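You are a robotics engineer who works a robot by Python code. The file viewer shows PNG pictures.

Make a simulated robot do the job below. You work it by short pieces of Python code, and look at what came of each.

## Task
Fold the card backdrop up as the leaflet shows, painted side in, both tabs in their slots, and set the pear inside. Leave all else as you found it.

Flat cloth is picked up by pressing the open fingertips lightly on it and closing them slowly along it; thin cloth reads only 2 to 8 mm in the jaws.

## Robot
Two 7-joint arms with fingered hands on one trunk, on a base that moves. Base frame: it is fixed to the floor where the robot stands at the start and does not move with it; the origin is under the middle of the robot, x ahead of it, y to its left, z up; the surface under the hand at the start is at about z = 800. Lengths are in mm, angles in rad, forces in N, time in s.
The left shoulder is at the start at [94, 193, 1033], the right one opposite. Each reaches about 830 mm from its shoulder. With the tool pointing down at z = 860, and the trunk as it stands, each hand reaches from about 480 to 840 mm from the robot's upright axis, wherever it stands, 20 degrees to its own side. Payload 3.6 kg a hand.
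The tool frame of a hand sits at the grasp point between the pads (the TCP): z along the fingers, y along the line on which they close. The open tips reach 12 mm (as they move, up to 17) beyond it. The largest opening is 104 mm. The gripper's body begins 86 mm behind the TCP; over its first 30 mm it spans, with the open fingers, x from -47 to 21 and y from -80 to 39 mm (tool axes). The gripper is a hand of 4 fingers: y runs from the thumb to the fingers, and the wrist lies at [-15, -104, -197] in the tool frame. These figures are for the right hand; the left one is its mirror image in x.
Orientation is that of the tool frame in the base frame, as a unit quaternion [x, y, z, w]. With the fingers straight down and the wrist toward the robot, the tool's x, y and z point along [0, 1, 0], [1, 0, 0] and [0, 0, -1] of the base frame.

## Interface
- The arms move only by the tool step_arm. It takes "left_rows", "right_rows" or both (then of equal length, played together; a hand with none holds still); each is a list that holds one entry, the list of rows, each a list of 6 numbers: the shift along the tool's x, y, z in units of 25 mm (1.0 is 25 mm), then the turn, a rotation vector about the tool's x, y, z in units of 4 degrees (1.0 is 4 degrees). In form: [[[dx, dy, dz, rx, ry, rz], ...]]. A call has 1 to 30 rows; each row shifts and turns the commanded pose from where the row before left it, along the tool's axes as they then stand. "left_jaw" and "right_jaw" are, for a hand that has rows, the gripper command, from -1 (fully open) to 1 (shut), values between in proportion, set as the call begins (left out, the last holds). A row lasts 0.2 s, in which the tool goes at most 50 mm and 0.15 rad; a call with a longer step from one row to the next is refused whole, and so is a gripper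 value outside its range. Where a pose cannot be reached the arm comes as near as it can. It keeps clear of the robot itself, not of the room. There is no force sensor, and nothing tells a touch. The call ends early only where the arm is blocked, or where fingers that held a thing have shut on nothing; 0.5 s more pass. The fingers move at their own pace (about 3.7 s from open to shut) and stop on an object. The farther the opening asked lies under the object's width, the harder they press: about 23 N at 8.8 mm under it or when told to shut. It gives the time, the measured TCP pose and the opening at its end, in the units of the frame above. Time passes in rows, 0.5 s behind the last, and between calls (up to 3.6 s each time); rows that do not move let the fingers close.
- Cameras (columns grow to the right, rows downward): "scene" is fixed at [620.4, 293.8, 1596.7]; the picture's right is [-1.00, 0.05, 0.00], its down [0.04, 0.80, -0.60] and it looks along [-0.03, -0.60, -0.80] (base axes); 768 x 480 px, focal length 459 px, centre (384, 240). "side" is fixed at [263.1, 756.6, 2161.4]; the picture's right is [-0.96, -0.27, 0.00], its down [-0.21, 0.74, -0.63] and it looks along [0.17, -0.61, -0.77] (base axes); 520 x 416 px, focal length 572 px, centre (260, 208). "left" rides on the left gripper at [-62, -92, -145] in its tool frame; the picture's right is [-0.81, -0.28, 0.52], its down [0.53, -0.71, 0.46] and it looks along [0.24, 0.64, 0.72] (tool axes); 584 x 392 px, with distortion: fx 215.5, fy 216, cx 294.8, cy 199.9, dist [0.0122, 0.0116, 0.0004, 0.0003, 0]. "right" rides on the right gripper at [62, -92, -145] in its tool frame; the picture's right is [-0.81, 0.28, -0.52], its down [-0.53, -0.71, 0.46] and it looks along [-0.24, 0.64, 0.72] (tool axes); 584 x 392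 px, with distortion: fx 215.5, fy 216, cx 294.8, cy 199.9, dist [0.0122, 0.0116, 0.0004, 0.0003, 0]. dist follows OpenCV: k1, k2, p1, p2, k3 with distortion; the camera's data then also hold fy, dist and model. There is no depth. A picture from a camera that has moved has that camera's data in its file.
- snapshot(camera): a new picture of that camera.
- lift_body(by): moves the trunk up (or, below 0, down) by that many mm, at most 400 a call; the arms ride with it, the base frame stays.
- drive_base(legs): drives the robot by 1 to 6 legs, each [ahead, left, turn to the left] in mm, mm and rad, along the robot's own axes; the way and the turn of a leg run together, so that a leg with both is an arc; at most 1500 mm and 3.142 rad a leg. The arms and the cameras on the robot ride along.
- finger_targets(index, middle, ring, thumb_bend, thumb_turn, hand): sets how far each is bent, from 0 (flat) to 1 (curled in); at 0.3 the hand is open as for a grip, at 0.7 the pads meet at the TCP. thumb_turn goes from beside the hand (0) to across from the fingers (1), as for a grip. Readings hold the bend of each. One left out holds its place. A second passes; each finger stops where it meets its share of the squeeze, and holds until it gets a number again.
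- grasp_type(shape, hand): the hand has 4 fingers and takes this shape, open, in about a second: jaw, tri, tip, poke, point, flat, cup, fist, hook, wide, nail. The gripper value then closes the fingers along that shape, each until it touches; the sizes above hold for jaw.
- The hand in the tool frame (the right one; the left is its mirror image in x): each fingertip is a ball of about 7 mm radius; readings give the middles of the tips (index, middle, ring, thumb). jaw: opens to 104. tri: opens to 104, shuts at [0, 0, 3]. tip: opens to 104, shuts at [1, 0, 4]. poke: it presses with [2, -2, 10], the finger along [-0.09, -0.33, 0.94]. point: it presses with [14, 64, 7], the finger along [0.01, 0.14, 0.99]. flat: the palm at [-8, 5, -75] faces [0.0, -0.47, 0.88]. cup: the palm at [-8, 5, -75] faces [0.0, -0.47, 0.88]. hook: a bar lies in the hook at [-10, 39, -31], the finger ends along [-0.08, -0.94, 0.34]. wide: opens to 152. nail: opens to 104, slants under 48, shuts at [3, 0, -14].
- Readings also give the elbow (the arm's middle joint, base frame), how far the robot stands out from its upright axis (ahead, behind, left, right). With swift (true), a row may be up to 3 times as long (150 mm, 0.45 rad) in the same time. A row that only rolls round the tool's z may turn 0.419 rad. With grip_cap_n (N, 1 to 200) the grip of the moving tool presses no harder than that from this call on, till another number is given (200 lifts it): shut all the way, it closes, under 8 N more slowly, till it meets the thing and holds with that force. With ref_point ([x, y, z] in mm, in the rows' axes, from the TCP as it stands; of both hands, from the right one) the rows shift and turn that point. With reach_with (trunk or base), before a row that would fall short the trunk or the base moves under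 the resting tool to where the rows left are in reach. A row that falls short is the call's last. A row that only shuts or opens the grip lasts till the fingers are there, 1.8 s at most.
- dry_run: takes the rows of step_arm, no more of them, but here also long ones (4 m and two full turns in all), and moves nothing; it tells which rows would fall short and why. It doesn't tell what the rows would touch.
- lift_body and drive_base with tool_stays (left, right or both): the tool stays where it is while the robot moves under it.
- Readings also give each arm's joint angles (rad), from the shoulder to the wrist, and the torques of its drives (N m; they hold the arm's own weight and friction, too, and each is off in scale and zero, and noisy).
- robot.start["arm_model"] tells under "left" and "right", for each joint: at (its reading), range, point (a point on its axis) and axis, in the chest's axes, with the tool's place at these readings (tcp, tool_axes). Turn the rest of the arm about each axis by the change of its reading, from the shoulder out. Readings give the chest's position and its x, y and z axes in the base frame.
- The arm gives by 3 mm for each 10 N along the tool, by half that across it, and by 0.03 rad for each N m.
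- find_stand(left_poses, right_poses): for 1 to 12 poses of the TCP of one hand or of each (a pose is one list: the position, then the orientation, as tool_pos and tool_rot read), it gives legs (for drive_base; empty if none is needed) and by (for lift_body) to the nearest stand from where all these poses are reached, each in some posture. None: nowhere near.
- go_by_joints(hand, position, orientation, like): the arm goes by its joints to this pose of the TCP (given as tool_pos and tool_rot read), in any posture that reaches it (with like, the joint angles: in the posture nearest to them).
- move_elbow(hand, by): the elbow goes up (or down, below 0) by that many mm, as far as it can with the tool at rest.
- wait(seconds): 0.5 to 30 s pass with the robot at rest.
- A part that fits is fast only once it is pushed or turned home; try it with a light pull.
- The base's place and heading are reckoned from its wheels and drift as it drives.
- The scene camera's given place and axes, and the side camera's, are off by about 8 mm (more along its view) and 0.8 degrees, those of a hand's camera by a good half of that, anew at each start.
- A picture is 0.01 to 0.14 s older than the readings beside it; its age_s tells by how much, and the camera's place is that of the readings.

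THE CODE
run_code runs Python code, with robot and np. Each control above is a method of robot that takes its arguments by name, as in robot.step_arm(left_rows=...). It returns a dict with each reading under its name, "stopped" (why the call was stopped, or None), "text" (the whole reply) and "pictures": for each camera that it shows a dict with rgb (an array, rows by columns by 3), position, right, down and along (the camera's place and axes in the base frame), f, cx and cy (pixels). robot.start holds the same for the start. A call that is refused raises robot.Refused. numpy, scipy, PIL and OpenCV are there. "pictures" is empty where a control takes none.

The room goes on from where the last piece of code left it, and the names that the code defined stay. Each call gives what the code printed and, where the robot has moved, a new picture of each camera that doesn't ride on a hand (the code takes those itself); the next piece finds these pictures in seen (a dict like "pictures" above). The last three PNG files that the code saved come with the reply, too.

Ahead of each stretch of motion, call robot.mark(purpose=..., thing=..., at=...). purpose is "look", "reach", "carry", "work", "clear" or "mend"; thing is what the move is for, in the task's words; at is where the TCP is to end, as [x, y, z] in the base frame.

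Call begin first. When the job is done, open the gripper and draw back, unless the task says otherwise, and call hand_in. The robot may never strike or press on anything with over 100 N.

Request:
begin()

```text
The code runs in /workdir/runs/start0.
t: 0.0
left_tool_pos: [484.3, -32.4, 1024.3]
left_tool_rot: [0.707, 0.707, 0.0, 0.0]
left_finger_gap: 103.7
left_shape: jaw
left_bend: [0.3, 0.3, 0.3, 0.3, 0.97]
left_fingertips: [[-5.8, 57.4, 2.9], [11.0, 59.1, 3.8], [28.5, 59.9, 0.5], [0.1, -59.0, 2.2]]
left_joint angles: [2.356, 0.239, -1.098, 1.874, 1.175, -2.011, 1.431]
left_joint torques: [12.56, 1.57, 6.03, -2.24, -0.65, 0.12, 0.03]
left_elbow: [399.1, 241.4, 1091.6]
right_tool_pos: [355.4, -381.9, 1056.9]
right_tool_rot: [0.707, 0.707, 0.0, 0.0]
right_finger_gap: 103.7
right_shape: jaw
right_bend: [0.3, 0.3, 0.3, 0.3, 0.97]
right_fingertips: [[6.2, 57.9, 3.0], [-11.3, 59.2, 3.8], [-28.1, 58.6, 0.1], [-1.0, -58.8, 1.7]]
right_joint angles: [1.429, 2.29, -0.363, 2.136, 2.145, -1.101, 0.234]
right_joint torques: [0.84, 6.97, 4.8, -3.38, 0.01, 0.63, -0.12]
right_elbow: [-27.0, -435.2, 1190.6]
trunk travel left (down, up): [-260.0, 276.0]
robot x, y, heading: [-0.4, -0.4, 0.001]
stands out: [561.0, 290.0, 305.0, 506.0]
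chest position: [77.8, -0.8, 1043.5]
chest axes: [[0.8066, 0.0, -0.5911], [0.0, 1.0, 0.0], [0.5911, 0.0, 0.8066]]
at 0 s; pictures: scene, side
```

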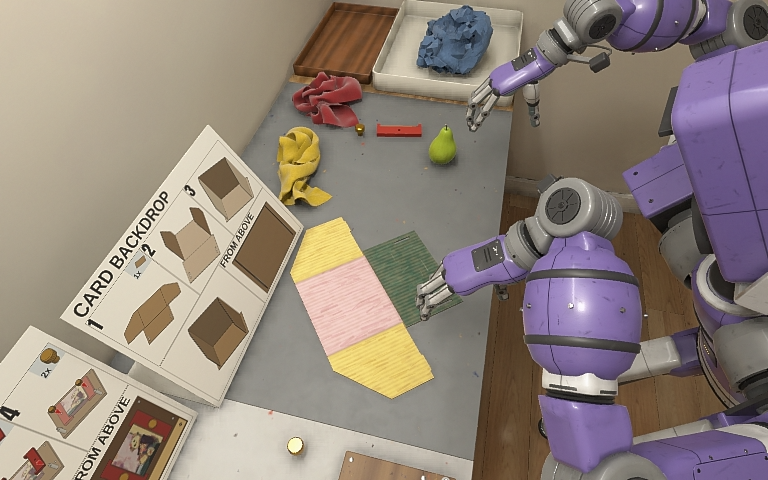

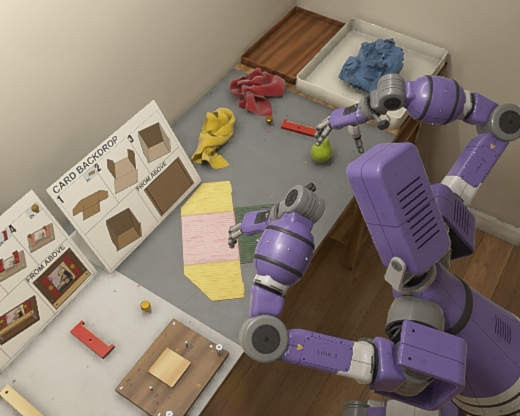

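```python
from PIL import Image
import cv2, json
def save(img,name,box=None,s=1):
    im=Image.fromarray(img)
    if box: im=im.crop(box)
    if s!=1: im=im.resize((int(im.width*s),int(im.height*s)),Image.LANCZOS)
    im.save(name)
print(robot.start.keys())
P0=robot.start['pictures']
print({k:{a:b for a,b in v.items() if a!='rgb'} for k,v in P0.items()})
save(P0['scene']['rgb'],'a.png',(50,110,320,410),4)
l=robot.snapshot(camera='left'); r=robot.snapshot(camera='right')
L0=l['pictures']['left'];R0=r['pictures']['right']
print({a:b for a,b in L0.items() if a!='rgb'})
save(L0['rgb'],'l.png',s=2);save(R0['rgb'],'r.png',s=2)
print(robot.start['arm_model'])
```

```text
dict_keys(['stopped', 'text', 't', 'left_tool_pos', 'left_tool_rot', 'left_finger_gap', 'left_shape', 'left_bend', 'left_fingertips', 'left_joint angles', 'left_joint torques', 'left_elbow', 'right_tool_pos', 'right_tool_rot', 'right_finger_gap', 'right_shape', 'right_bend', 'right_fingertips', 'right_joint angles', 'right_joint torques', 'right_elbow', 'trunk travel left (down, up)', 'robot x, y, heading', 'stands out', 'chest position', 'chest axes', 'pictures', 'arm_model'])
{'scene': {'position': array([ 620.4,  293.8, 1596.7]), 'right': array([-0.9988,  0.0493,  0.    ]), 'down': array([ 0.0393,  0.7975, -0.6021]), 'along': array([-0.0297, -0.6013, -0.7984]), 'f': 458.8, 'cx': 384.0, 'cy': 240.0, 'age_s': 0.101}, 'right': {'position': array([ 264.2, -321. , 1202.3]), 'right': array([ 0.2748, -0.811 ,  0.5165]), 'down': array([-0.7128, -0.5323, -0.4567]), 'along': array([ 0.6452, -0.2427, -0.7244]), 'f': 215.5, 'cx': 294.8, 'cy': 199.9, 'fy': 216.0, 'dist': array([0.0122, 0.0116, 0.0004, 0.0003, 0.    ]), 'model': 'radial', 'age_s': 0.085}, 'left': {'position': array([ 392.5,  -94.3, 1168. ]), 'right': array([-0.2752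, -0.8097, -0.5183]), 'down': array([-0.7137,  0.5333, -0.4542]), 'along': array([ 0.6442,  0.2449, -0.7246]), 'f': 215.5, 'cx': 294.8, 'cy': 199.9, 'fy': 216.0, 'dist': array([0.0122, 0.0116, 0.0004, 0.0003, 0.    ]), 'model': 'radial', 'age_s': 0.103}, 'side': {'position': array([ 263.1,  756.6, 2161.4]), 'right': array([-0.962 , -0.2729,  0.    ]), 'down': array([-0.2113,  0.745 , -0.6327]), 'along': array([ 0.1727, -0.6087, -0.7744]), 'f': 571.5, 'cx': 260.0, 'cy': 208.0, 'age_s': 0.082}}
{'position': array([ 392.5,  -94.3, 1168. ]), 'right': array([-0.2752, -0.8097, -0.5183]), 'down': array([-0.7137,  0.5333, -0.4542]), 'along': array([ 0.6442,  0.2449, -0.7246]), 'f': 215.5, 'cx': 294.8, 'cy': 199.9, 'fy': 216.0, 'dist': array([0.0122, 0.0116, 0.0004, 0.0003, 0.    ]), 'model': 'radial', 'age_s': 0.103}
{'left': {'at': [2.3555, 0.23928, -1.09799, 1.87518, 1.1753, -2.0101, 1.43047], 'range': [[-1.15192, 2.96706], [-0.40143, 2.56563], [-2.56563, 2.56563], [0.03491, 2.51327], [-2.86234, 2.86234], [-2.00713, 2.00713], [-3.00197, 3.00197]], 'point': [[20.0, 124.6, 0.0], [20.0, 192.6, 0.0], [84.3, 214.8, 64.3], [229.5, 241.3, 227.9], [212.9, 157.8, 273.6], [140.3, -17.7, 321.4], [193.0, -17.7, 305.5]], 'axis': [[0.0, -1.0, 0.0], [-0.7066, 0.0, 0.7076], [-0.6875, -0.237, -0.6864], [0.7054, -0.4424, -0.5537], [0.3706, 0.8962, -0.2439], [-0.2857, -0.1399, -0.948], [-0.9575, 0.0, 0.2886]], 'slides': [False, False, False, False, False, False, False], 'tcp': [341.2, -32.7, 224.0], 'tool_axes': [[0.0, 1.0, 0.0], [0.8067, 0.0, 0.591], [0.591, 0.0, -0.8067]]}, 'right': {'at': [1.42995, 2.28917, -0.36233, 2.13663, 2.14449, -1.1013, 0.23353], 'range': [[-1.15192, 2.96706], [-0.40143, 2.56563], [-2.56563, 2.56563], [0.03491, 2.51327], [-2.86234, 2.86234], [-2.00713, 2.00713], [-3.00197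, 3.00197]], 'point': [[20.0, -124.6, 0.0], [20.0, -192.6, 0.0], [-41.0, -263.1, 8.6], [-171.8, -434.3, 54.7], [-118.7, -437.4, 135.4], [15.1, -396.9, 272.6], [67.8, -396.9, 256.7]], 'axis': [[0.0, -1.0, 0.0], [-0.1404, 0.0, -0.9901], [-0.6517, -0.7529, 0.0924], [-0.6472, 0.6155, 0.4497], [0.6832, 0.2068, 0.7003], [0.0674, -0.9728, 0.2215], [0.9575, 0.0006, -0.2883]], 'slides': [False, False, False, False, False, False, False], 'tcp': [216.0, -381.8, 175.3], 'tool_axes': [[-0.0006, 1.0, 0.0001], [0.8065, 0.0005, 0.5912], [0.5912, 0.0005, -0.8065]]}}
at 0 s; pictures: a.png, l.png, r.png
```

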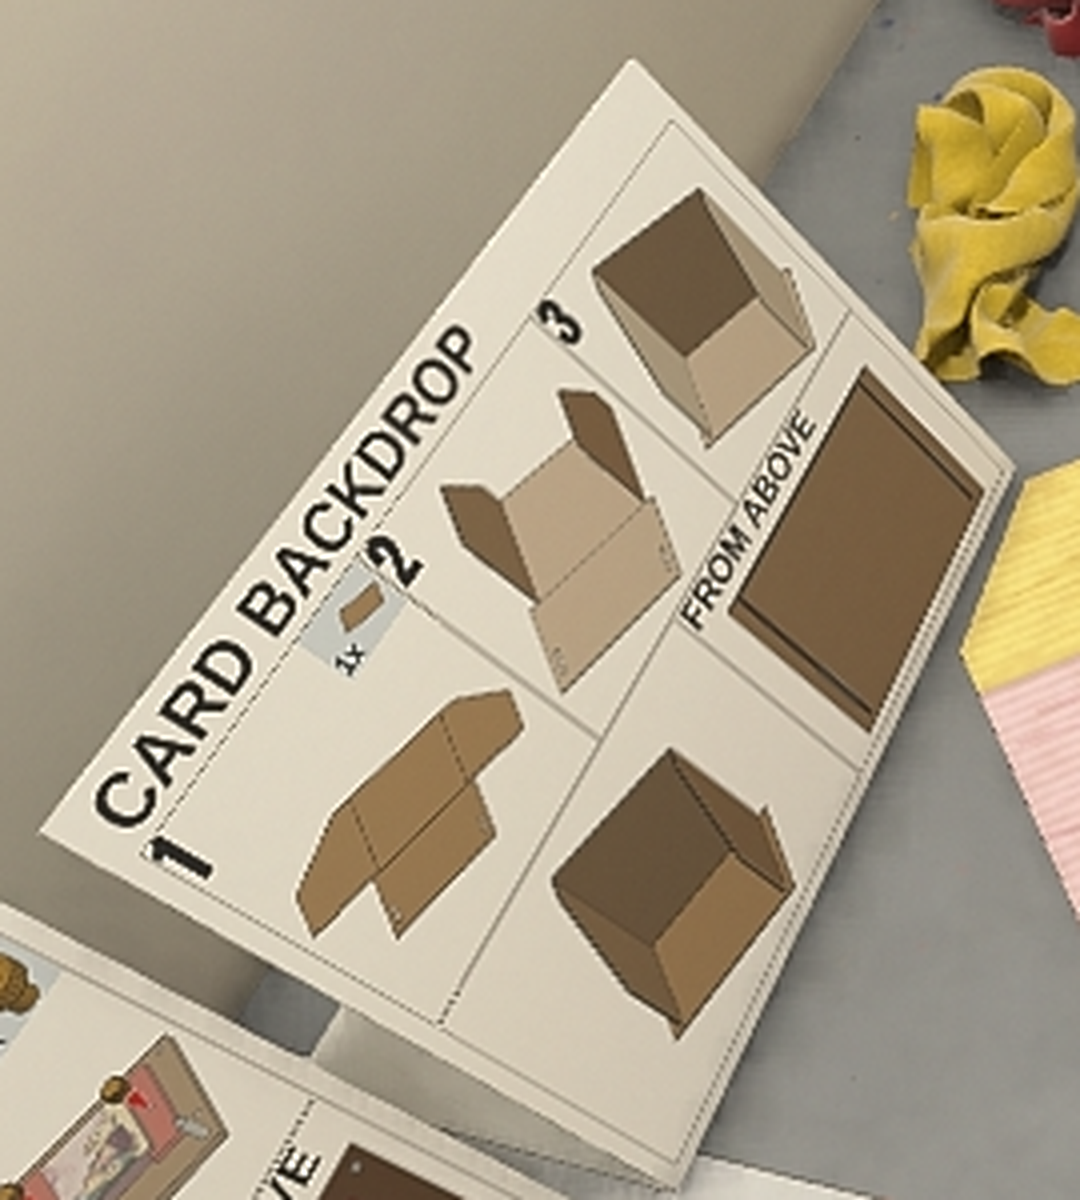

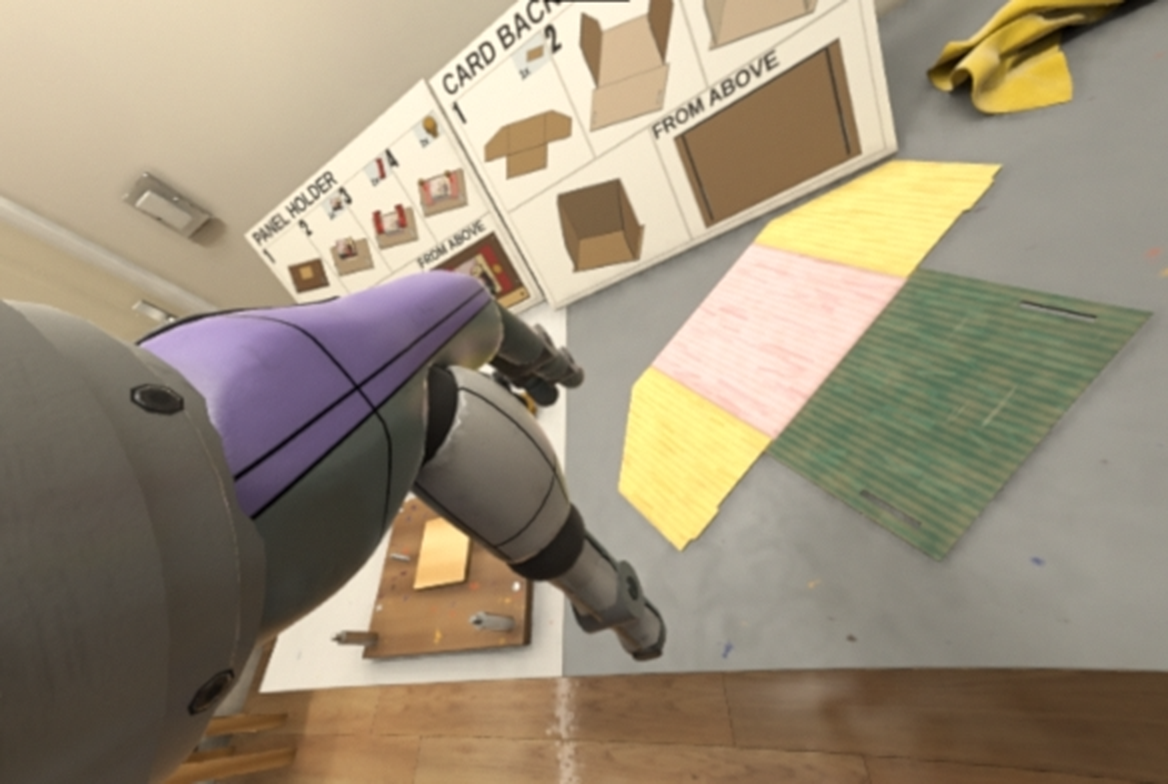

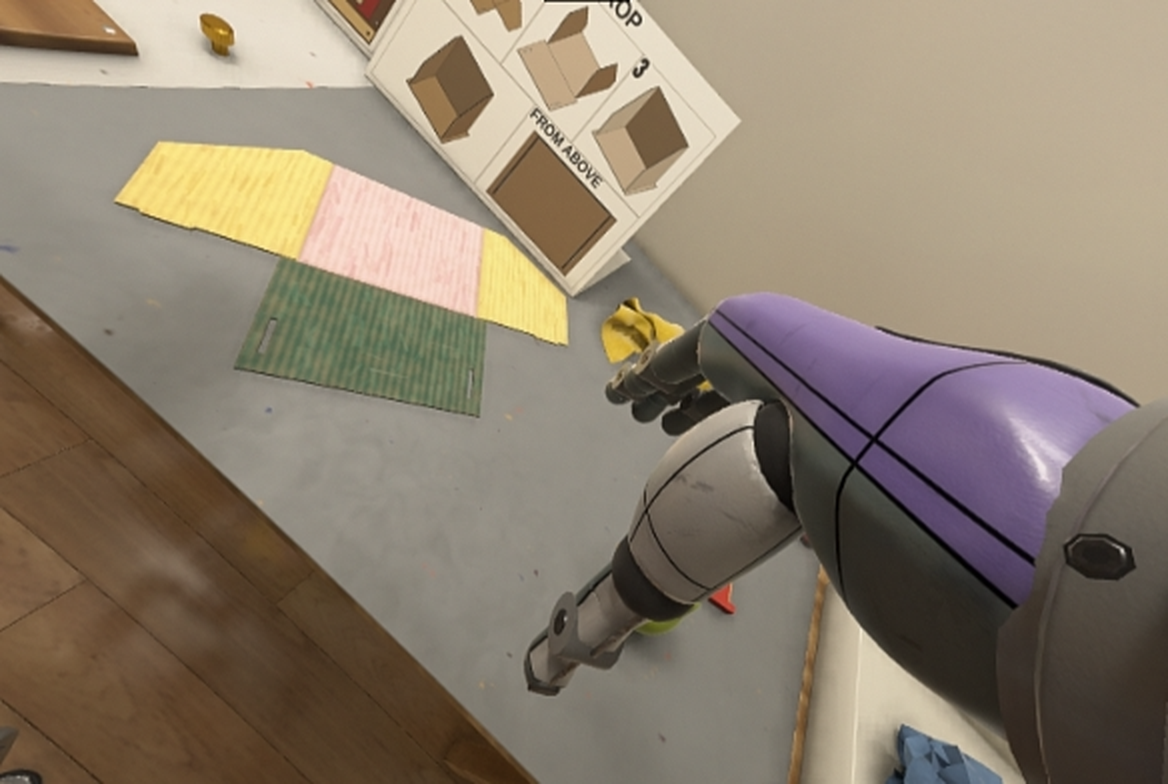

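```python
def proj(c,P):
    P=np.asarray(P,float); d=P-c['position']
    x=d@c['right'];y=d@c['down'];z=d@c['along']
    x=x/z;y=y/z
    if 'dist' in c:
        k1,k2,p1,p2,k3=c['dist'];r2=x*x+y*y
        g=1+k1*r2+k2*r2*r2+k3*r2**3
        x,y=x*g+2*p1*x*y+p2*(r2+2*x*x),y*g+p1*(r2+2*y*y)+2*p2*x*y
    return np.stack([c['f']*x+c['cx'],c.get('fy',c['f'])*y+c['cy']],-1)
def ray(c,u,v):
    x=(u-c['cx'])/c['f'];y=(v-c['cy'])/c.get('fy',c['f'])
    if 'dist' in c:
        K=np.array([[c['f'],0,c['cx']],[0,c['fy'],c['cy']],[0,0,1]])
        x,y=cv2.undistortPoints(np.array([[[u,v]]],float),K,np.array(c['dist']))[0,0]
    d=x*c['right']+y*c['down']+c['along']
    return d/np.linalg.norm(d)
def onz(c,u,v,z):
    d=ray(c,u,v);return c['position']+d*(z-c['position'][2])/d[2]
def tri(obs):
    A=np.zeros((3,3));b=np.zeros(3)
    for c,u,v in obs:
        d=ray(c,u,v);M=np.eye(3)-np.outer(d,d);A+=M;b+=M@c['position']
    p=np.linalg.solve(A,b)
    return p,[np.round(proj(c,p)-[u,v],1) for c,u,v in obs]
def top(c,z=800,x0=350,x1=900,y0=-330,y1=220,s=2,grid=True):
    # image up = +x, left = +y
    xs=np.arange(x1,x0,-1/s);ys=np.arange(y1,y0,-1/s)
    X,Y=np.meshgrid(xs,ys,indexing='ij')
    uv=proj(c,np.stack([X,Y,np.full_like(X,z)],-1)).astype(np.float32)
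    im=cv2.remap(c['rgb'],uv[...,0],uv[...,1],cv2.INTER_CUBIC).copy()
    if grid:
        for x in range(int(np.ceil(x0/50))*50,x1,50):
            for y in range(int(np.ceil(y0/50))*50,y1,50):
                cv2.drawMarker(im,(int((y1-y)*s),int((x1-x)*s)),(0,0,255),cv2.MARKER_CROSS,6,1)
            cv2.putText(im,str(x),(0,int((x1-x)*s)),0,0.45,(0,0,255),1)
        for y in range(int(np.ceil(y0/50))*50,y1,50):
            cv2.putText(im,str(y),(int((y1-y)*s),12),0,0.45,(0,0,255),1)
    return im
S0=P0['scene'];D0=P0['side']
save(top(S0),'a.png');save(top(L0),'b.png');save(top(R0),'c.png')
```

```text
at 0 s; pictures: a.png, b.png, c.png
```

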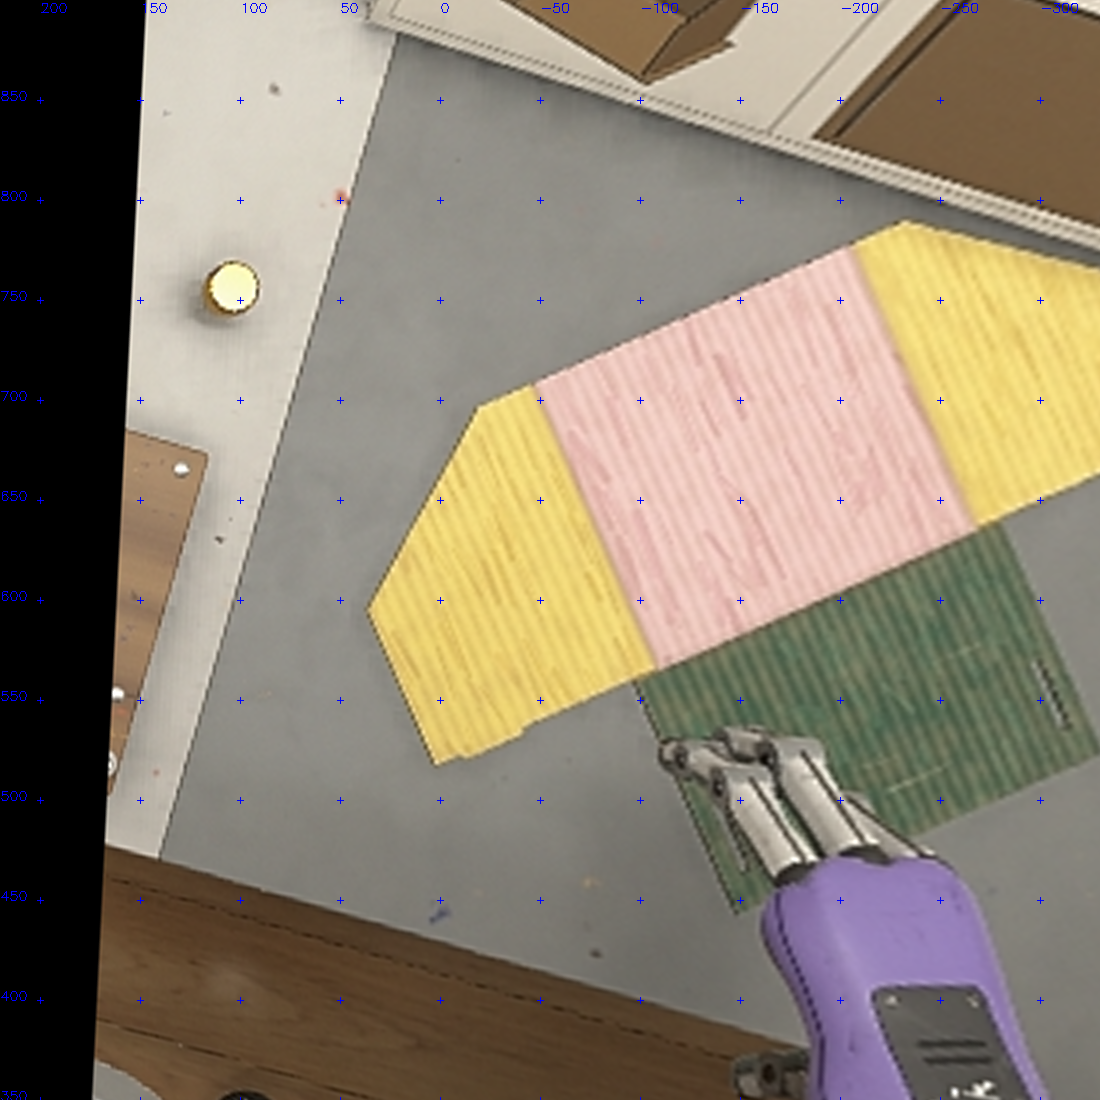

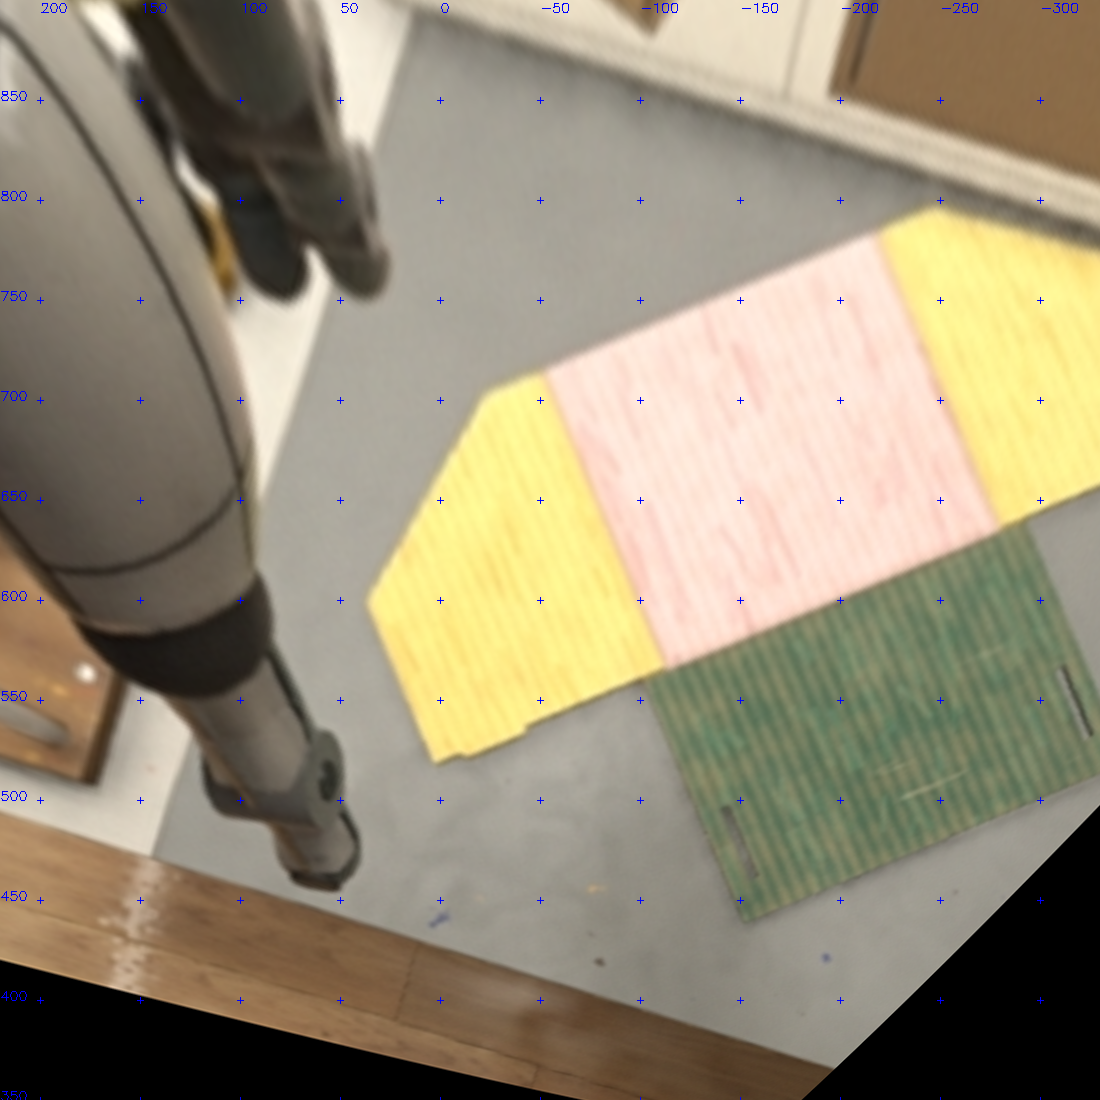

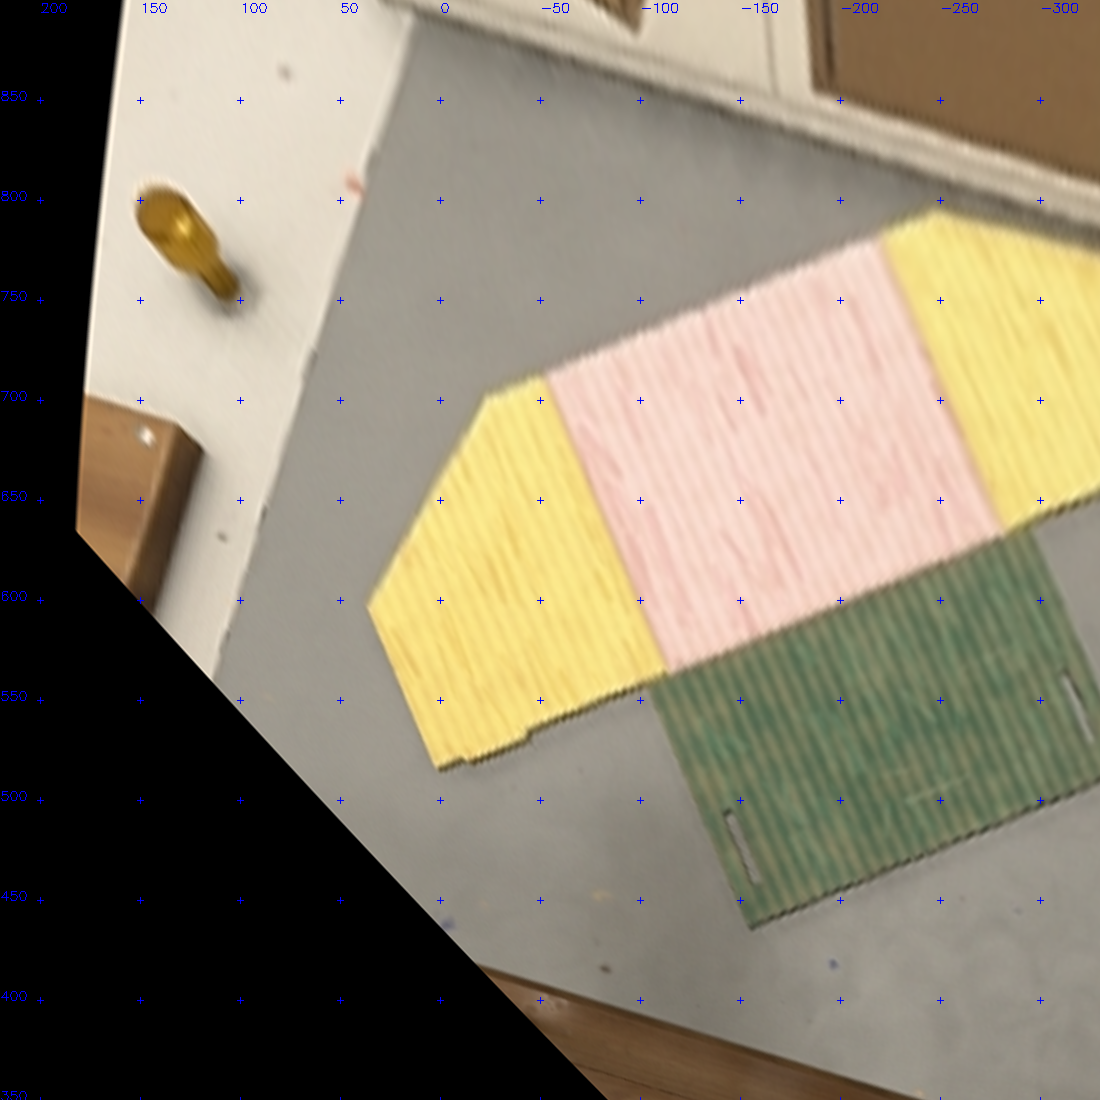

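```python
def avg(cam,n=8):
    ps=[robot.snapshot(camera=cam)['pictures'][cam] for i in range(n)]
    c=dict(ps[-1]);c['rgb']=np.clip(np.mean([p['rgb'].astype(float) for p in ps],0)+0.5,0,255).astype(np.uint8);return c
S0=avg('scene',4);D0=avg('side',4);L0=avg('left',4);R0=avg('right',4)
save(top(S0,x0=250,x1=950,y0=-850,y1=200,s=1.4),'a.png')
src=np.float32([[50+40/4,110+830/4],[50+632/4,110+57/4],[50+1017/4,110+467/4],[50+680/4,110+1192/4]])
H=cv2.getPerspectiveTransform(src,np.float32([[0,0],[1400,0],[1400,1000],[0,1000]]))
save(cv2.warpPerspective(S0['rgb'],H,(1400,1000),flags=cv2.INTER_CUBIC),'b.png')
save(R0['rgb'],'c.png',(40,50,320,230),5)
```

```text
at 0 s; pictures: a.png, b.png, c.png
```

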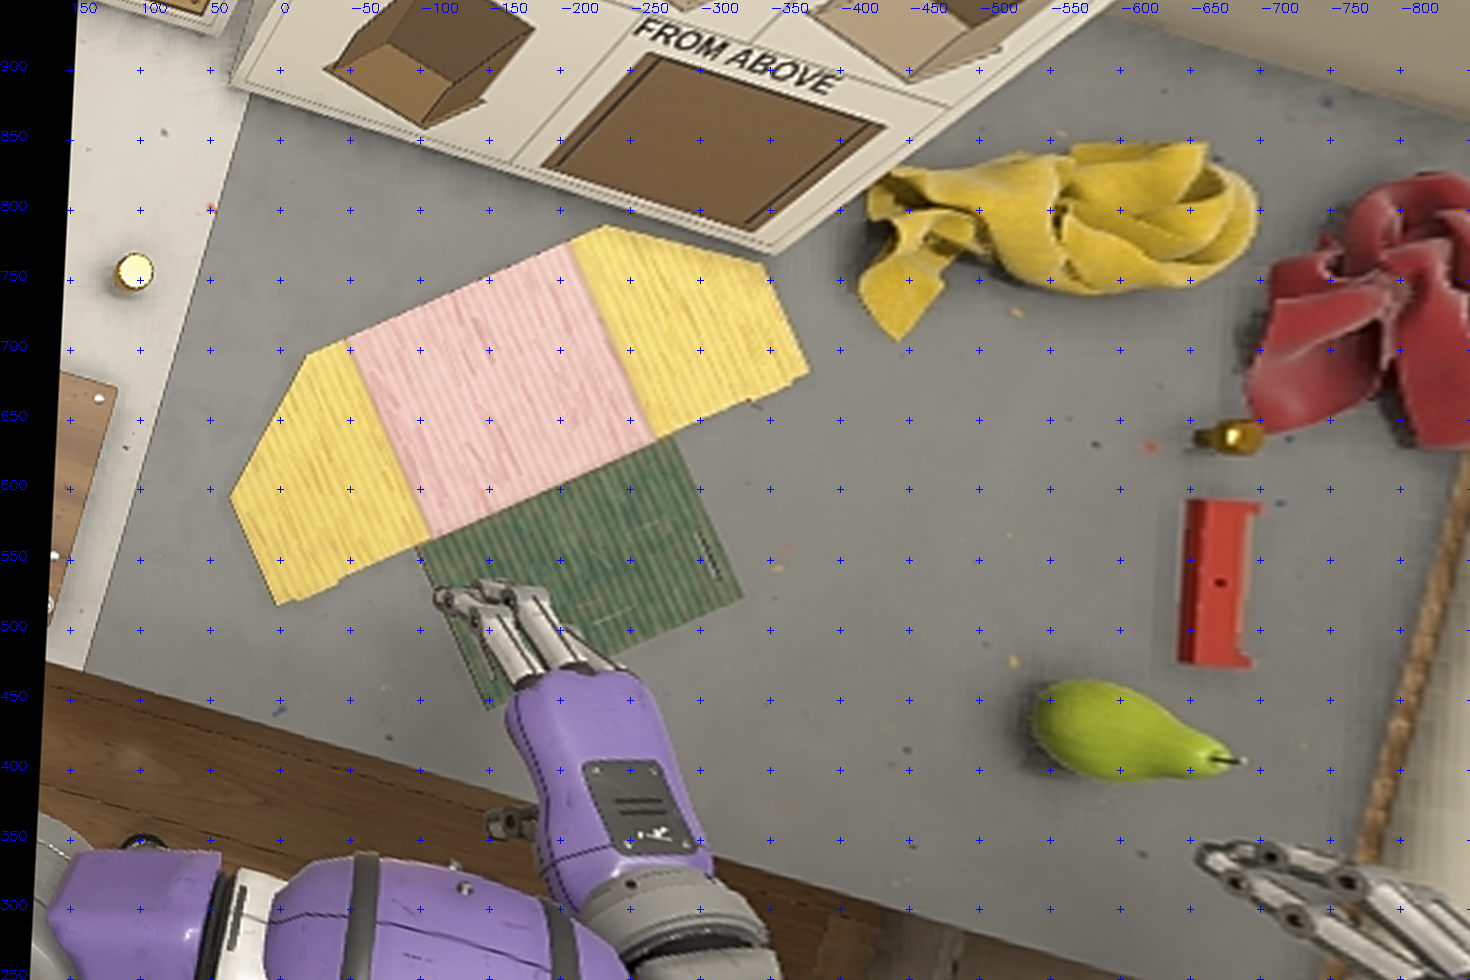

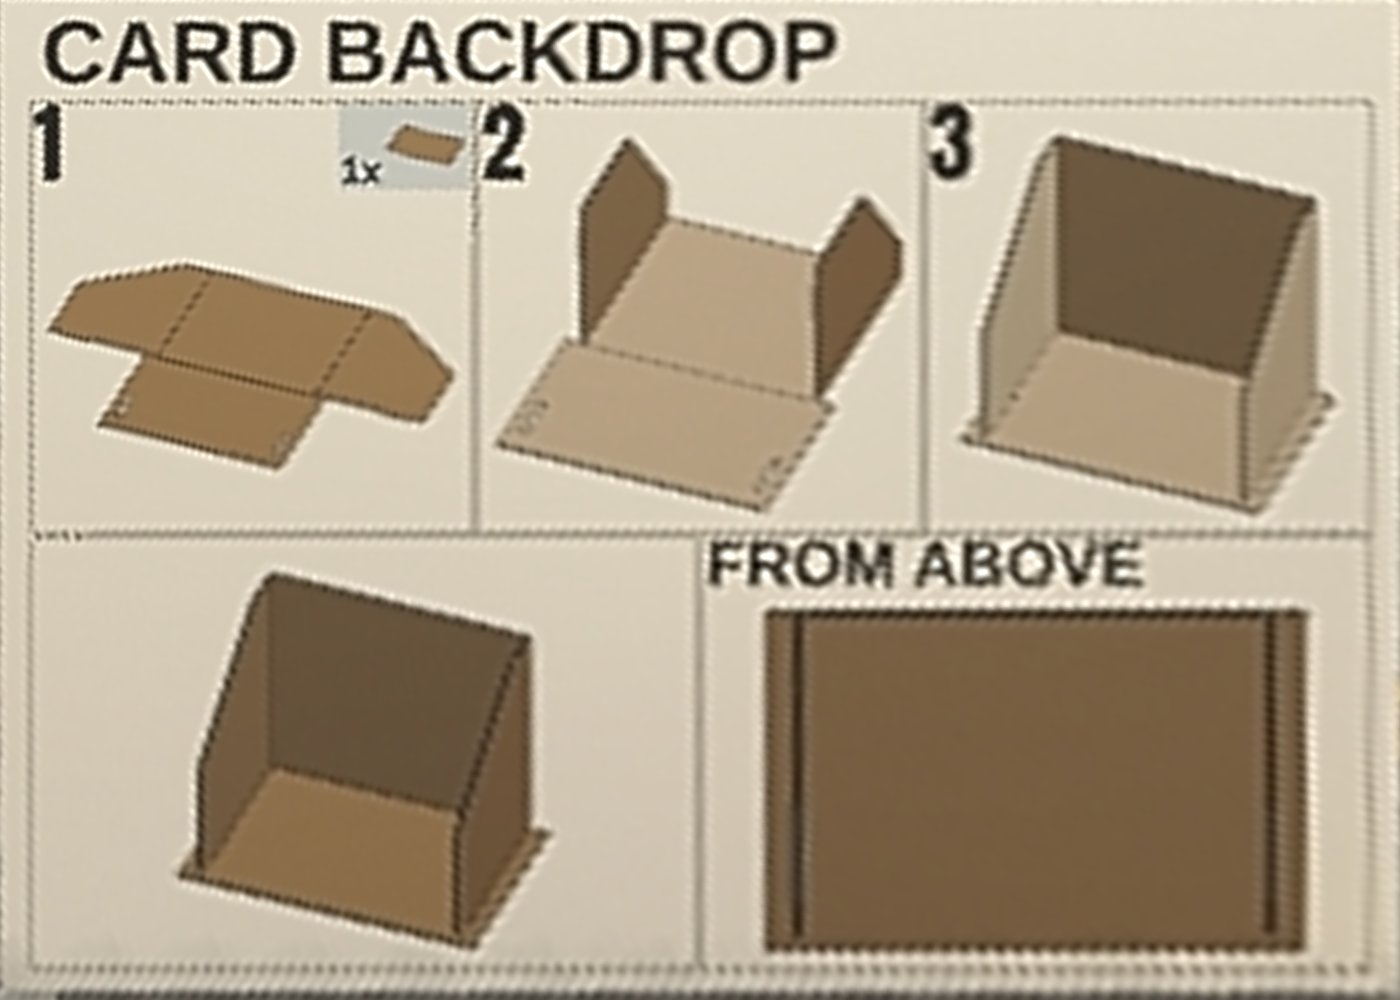

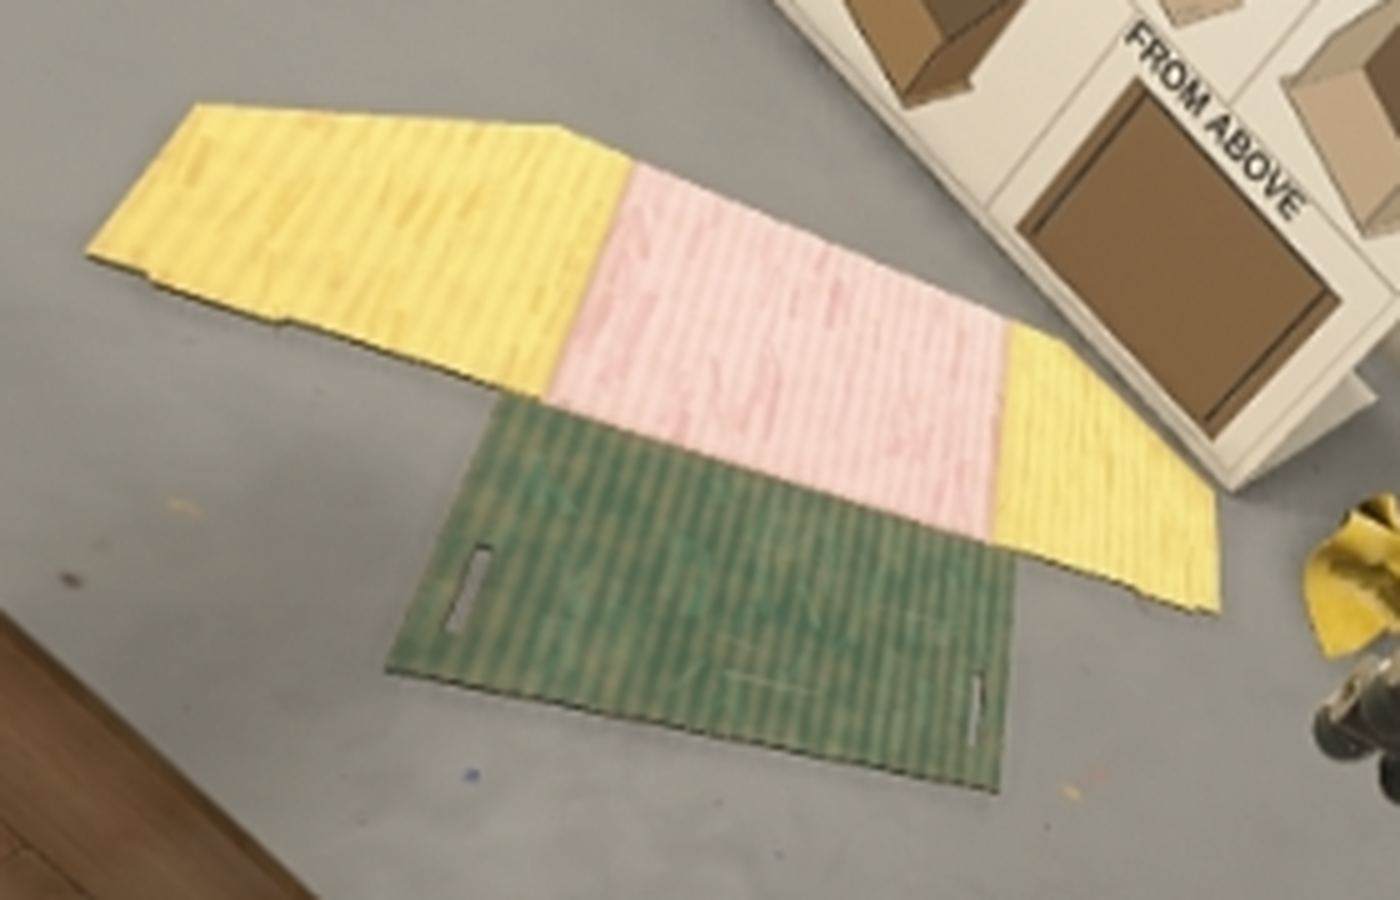

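```python
save(R0['rgb'],'a.png',(240,150,400,360),6)
save(L0['rgb'],'b.png',(290,60,584,300),5)
save(S0['rgb'],'c.png',(280,200,480,410),6)
```

```text
at 0 s; pictures: a.png, b.png, c.png
```

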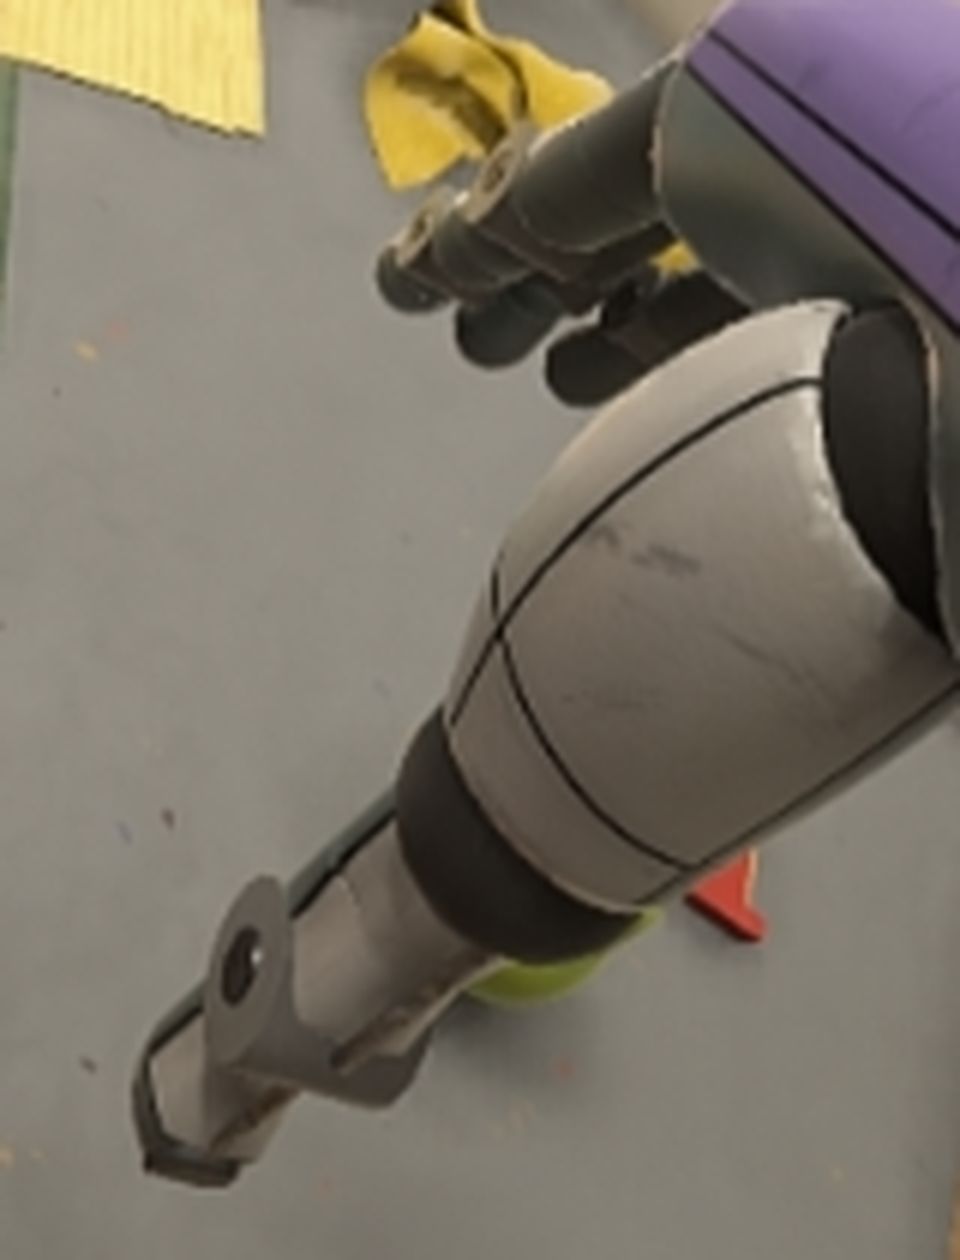

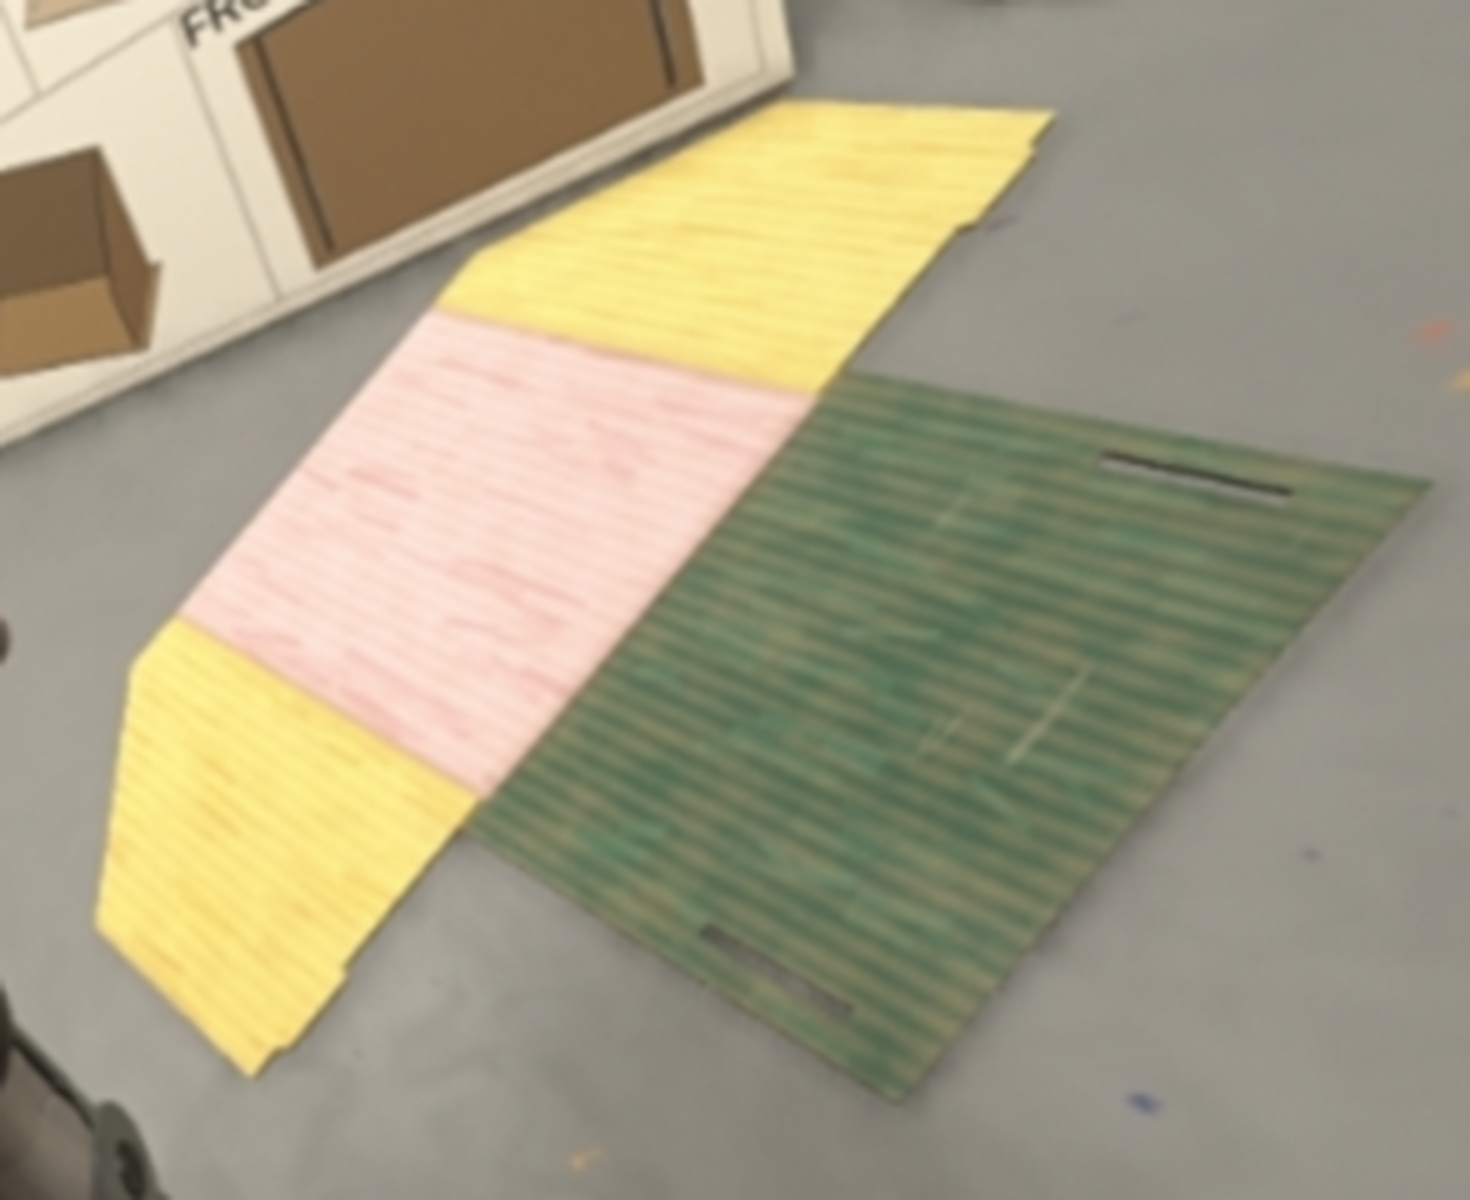

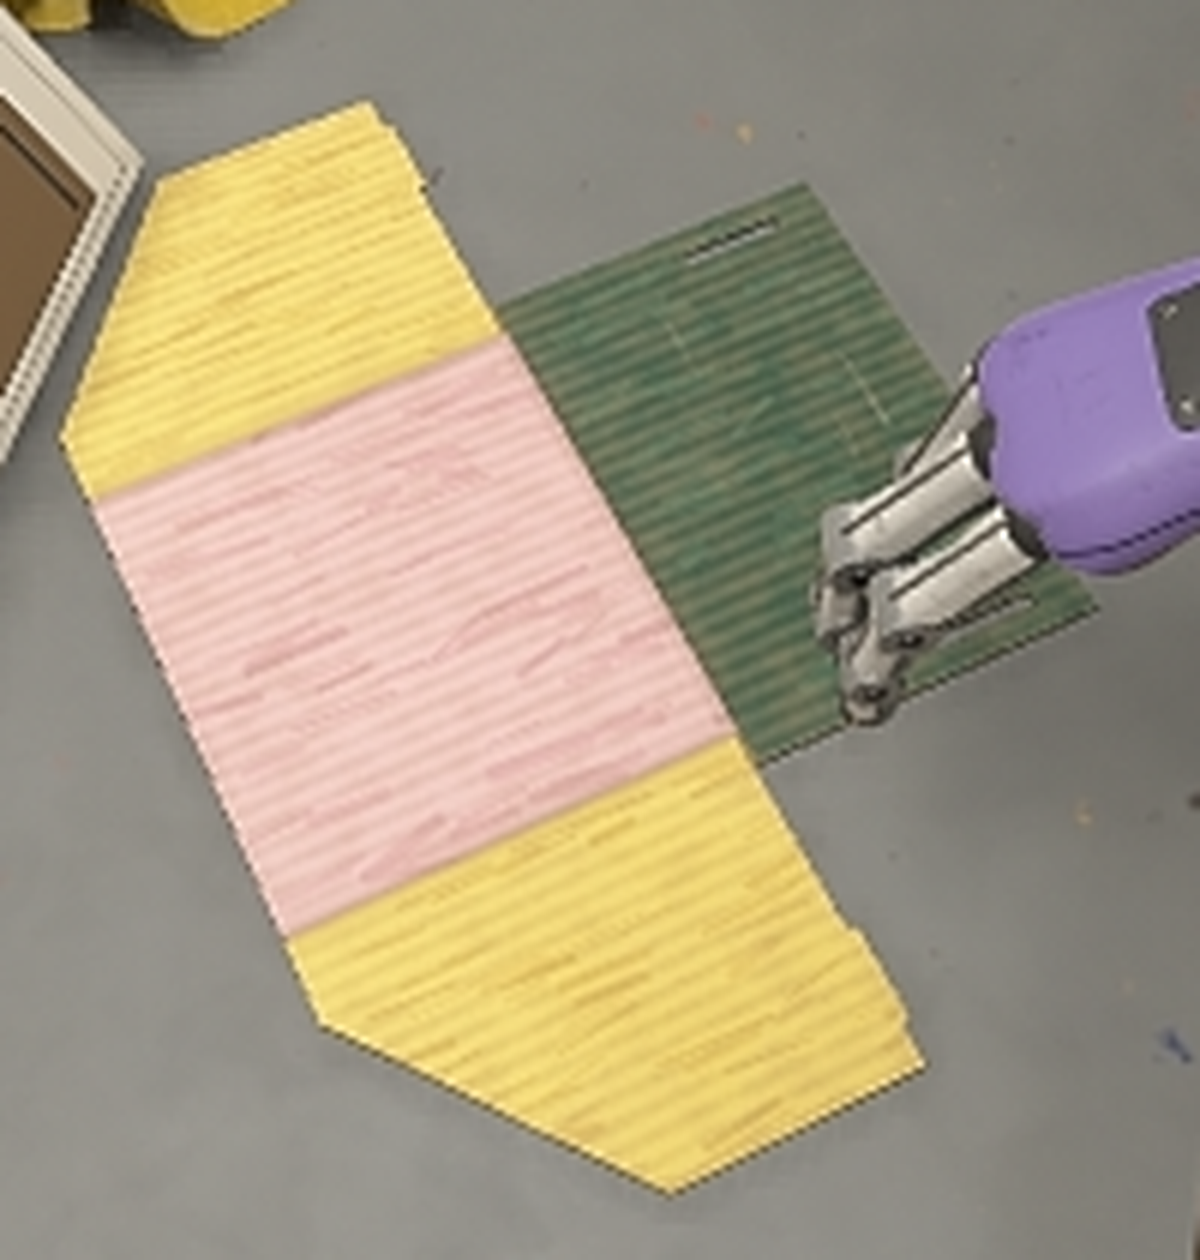

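```python
from scipy.spatial.transform import Rotation as Rot, Slerp
from scipy.optimize import least_squares
np.set_printoptions(suppress=True,precision=2,linewidth=160)
names=['RBO','RTO','RTF','BTR','BTL','LTF','LTO','LBO','BBL','BBR','FFR','FFL','FBL','FBR']
def cv(pts,o,s): return np.array(pts,float)/s+np.array(o)
oS=cv([(369,101),(159,181),(62,438),(95,499),(286,938),(321,1022),(673,1191),(925,1064),(738,737),(505,332),(804,181),(1099,605),(757,765),(494,305)],(280,200),6)
oL=cv([(1056,111),(783,100),(476,253),(433,305),(179,614),(133,667),(96,922),(252,1078),(483,798),(818,398),(1436,483),(899,1105),(461,831),(843,371)],(290,60),5)
oR=cv([(1221,611),(1214,492),(1060,341),(1009,319),(636,161),(560,127),(197,103),(86,252),(546,401),(992,543),(999,790),(385,667),(503,391),(1017,553)],(40,50),5)
def cardpts(g):
    W,H,D,h2,t1,Fw,Fd=g
    return np.array([(0,-W-D),(h2,-W-D),(H,-W-t1),(H,-W),(H,W),(H,W+t1),(h2,W+D),(0,W+D),(0,W),(0,-W),(-Fd,-Fw),(-Fd,Fw),(0,Fw),(0,-Fw)])
def adj(c,e):
    c=dict(c);M=np.stack([c['right'],c['down'],c['along']],1)
    c['position']=c['position']+M@e[:3];M=M@Rot.from_rotvec(np.radians(e[3:6])).as_matrix()
    c['right'],c['down'],c['along']=M.T;return c
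def res(p):
    x,y,z,th=p[:4];ab=cardpts(p[4:11]);th=np.radians(th)
    P=np.c_[x+ab[:,0]*np.cos(th)-ab[:,1]*np.sin(th),y+ab[:,0]*np.sin(th)+ab[:,1]*np.cos(th),np.full(len(ab),z)]
    r=[]
    for i,(c,o,sp,sr) in enumerate([(S0,oS,np.array([5,5,9]),.5),(L0,oL,3,.3),(R0,oR,3,.3)]):
        e=p[11+6*i:17+6*i]
        r+=[((proj(adj(c,e),P)-(o-0.5))/0.35).ravel(),e[:3]/sp,e[3:]/sr]
    return np.concatenate(r)
p0=np.r_[600,-195,803,22,88,155,122,85,30,100,130,np.zeros(18)]
s=least_squares(res,p0);print(s.x[:11],s.x[11:].reshape(3,6),s.cost)
print(np.sqrt(np.diag(np.linalg.inv(s.jac.T@s.jac)))[:11])
fit0=s.x.copy()
print(res(s.x))
save(D0['rgb'],'a.png',(160,100,380,320),6)
```

```text
[ 597.1  -197.99  802.91   22.92   89.51  158.34  123.95   87.04   29.72  102.62  131.18] [[  1.83  -4.98 -18.54   0.39   0.15   0.75]
 [  2.89  -0.81  -1.22  -0.27   0.02  -0.16]
 [ -3.44  -1.78   2.09  -0.02   0.18  -0.09]] 39.678595759351346
[3.15 2.33 4.53 0.19 0.91 1.58 1.25 0.92 0.47 1.04 1.31]
[ 0.81 -0.25 -0.01 -0.77  0.45 -0.73 -1.66  0.75  0.22  0.04  1.05 -0.69 -0.8   0.9   1.48 -0.19 -0.71 -2.13  0.32  0.81  1.11  0.19  0.17  0.71 -0.77  0.07
 -1.64  1.22  0.37 -1.   -2.06  0.79  0.3   1.5   1.84  1.33 -0.23  0.41 -0.14  0.8   0.05  0.34 -1.38 -0.13  0.48 -1.03  0.32  2.16  0.86  0.75  0.44  0.13
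 -0.36 -0.67 -0.36  0.28 -0.1  -0.14 -0.85 -1.87 -0.43 -2.11  0.96 -0.27 -0.41 -0.9   0.08 -0.53 -1.05  1.49 -0.23 -0.26  1.04  0.26  0.82  0.47 -0.34 -0.38
 -0.72  0.17  1.08  0.64 -0.25  1.02 -1.15 -0.21 -0.61 -0.66  0.53  0.29  0.09  0.29  0.16 -1.89  0.32 -1.58 -1.15 -0.59  0.7  -0.07  0.6  -0.29]
at 0 s; pictures: a.png
```

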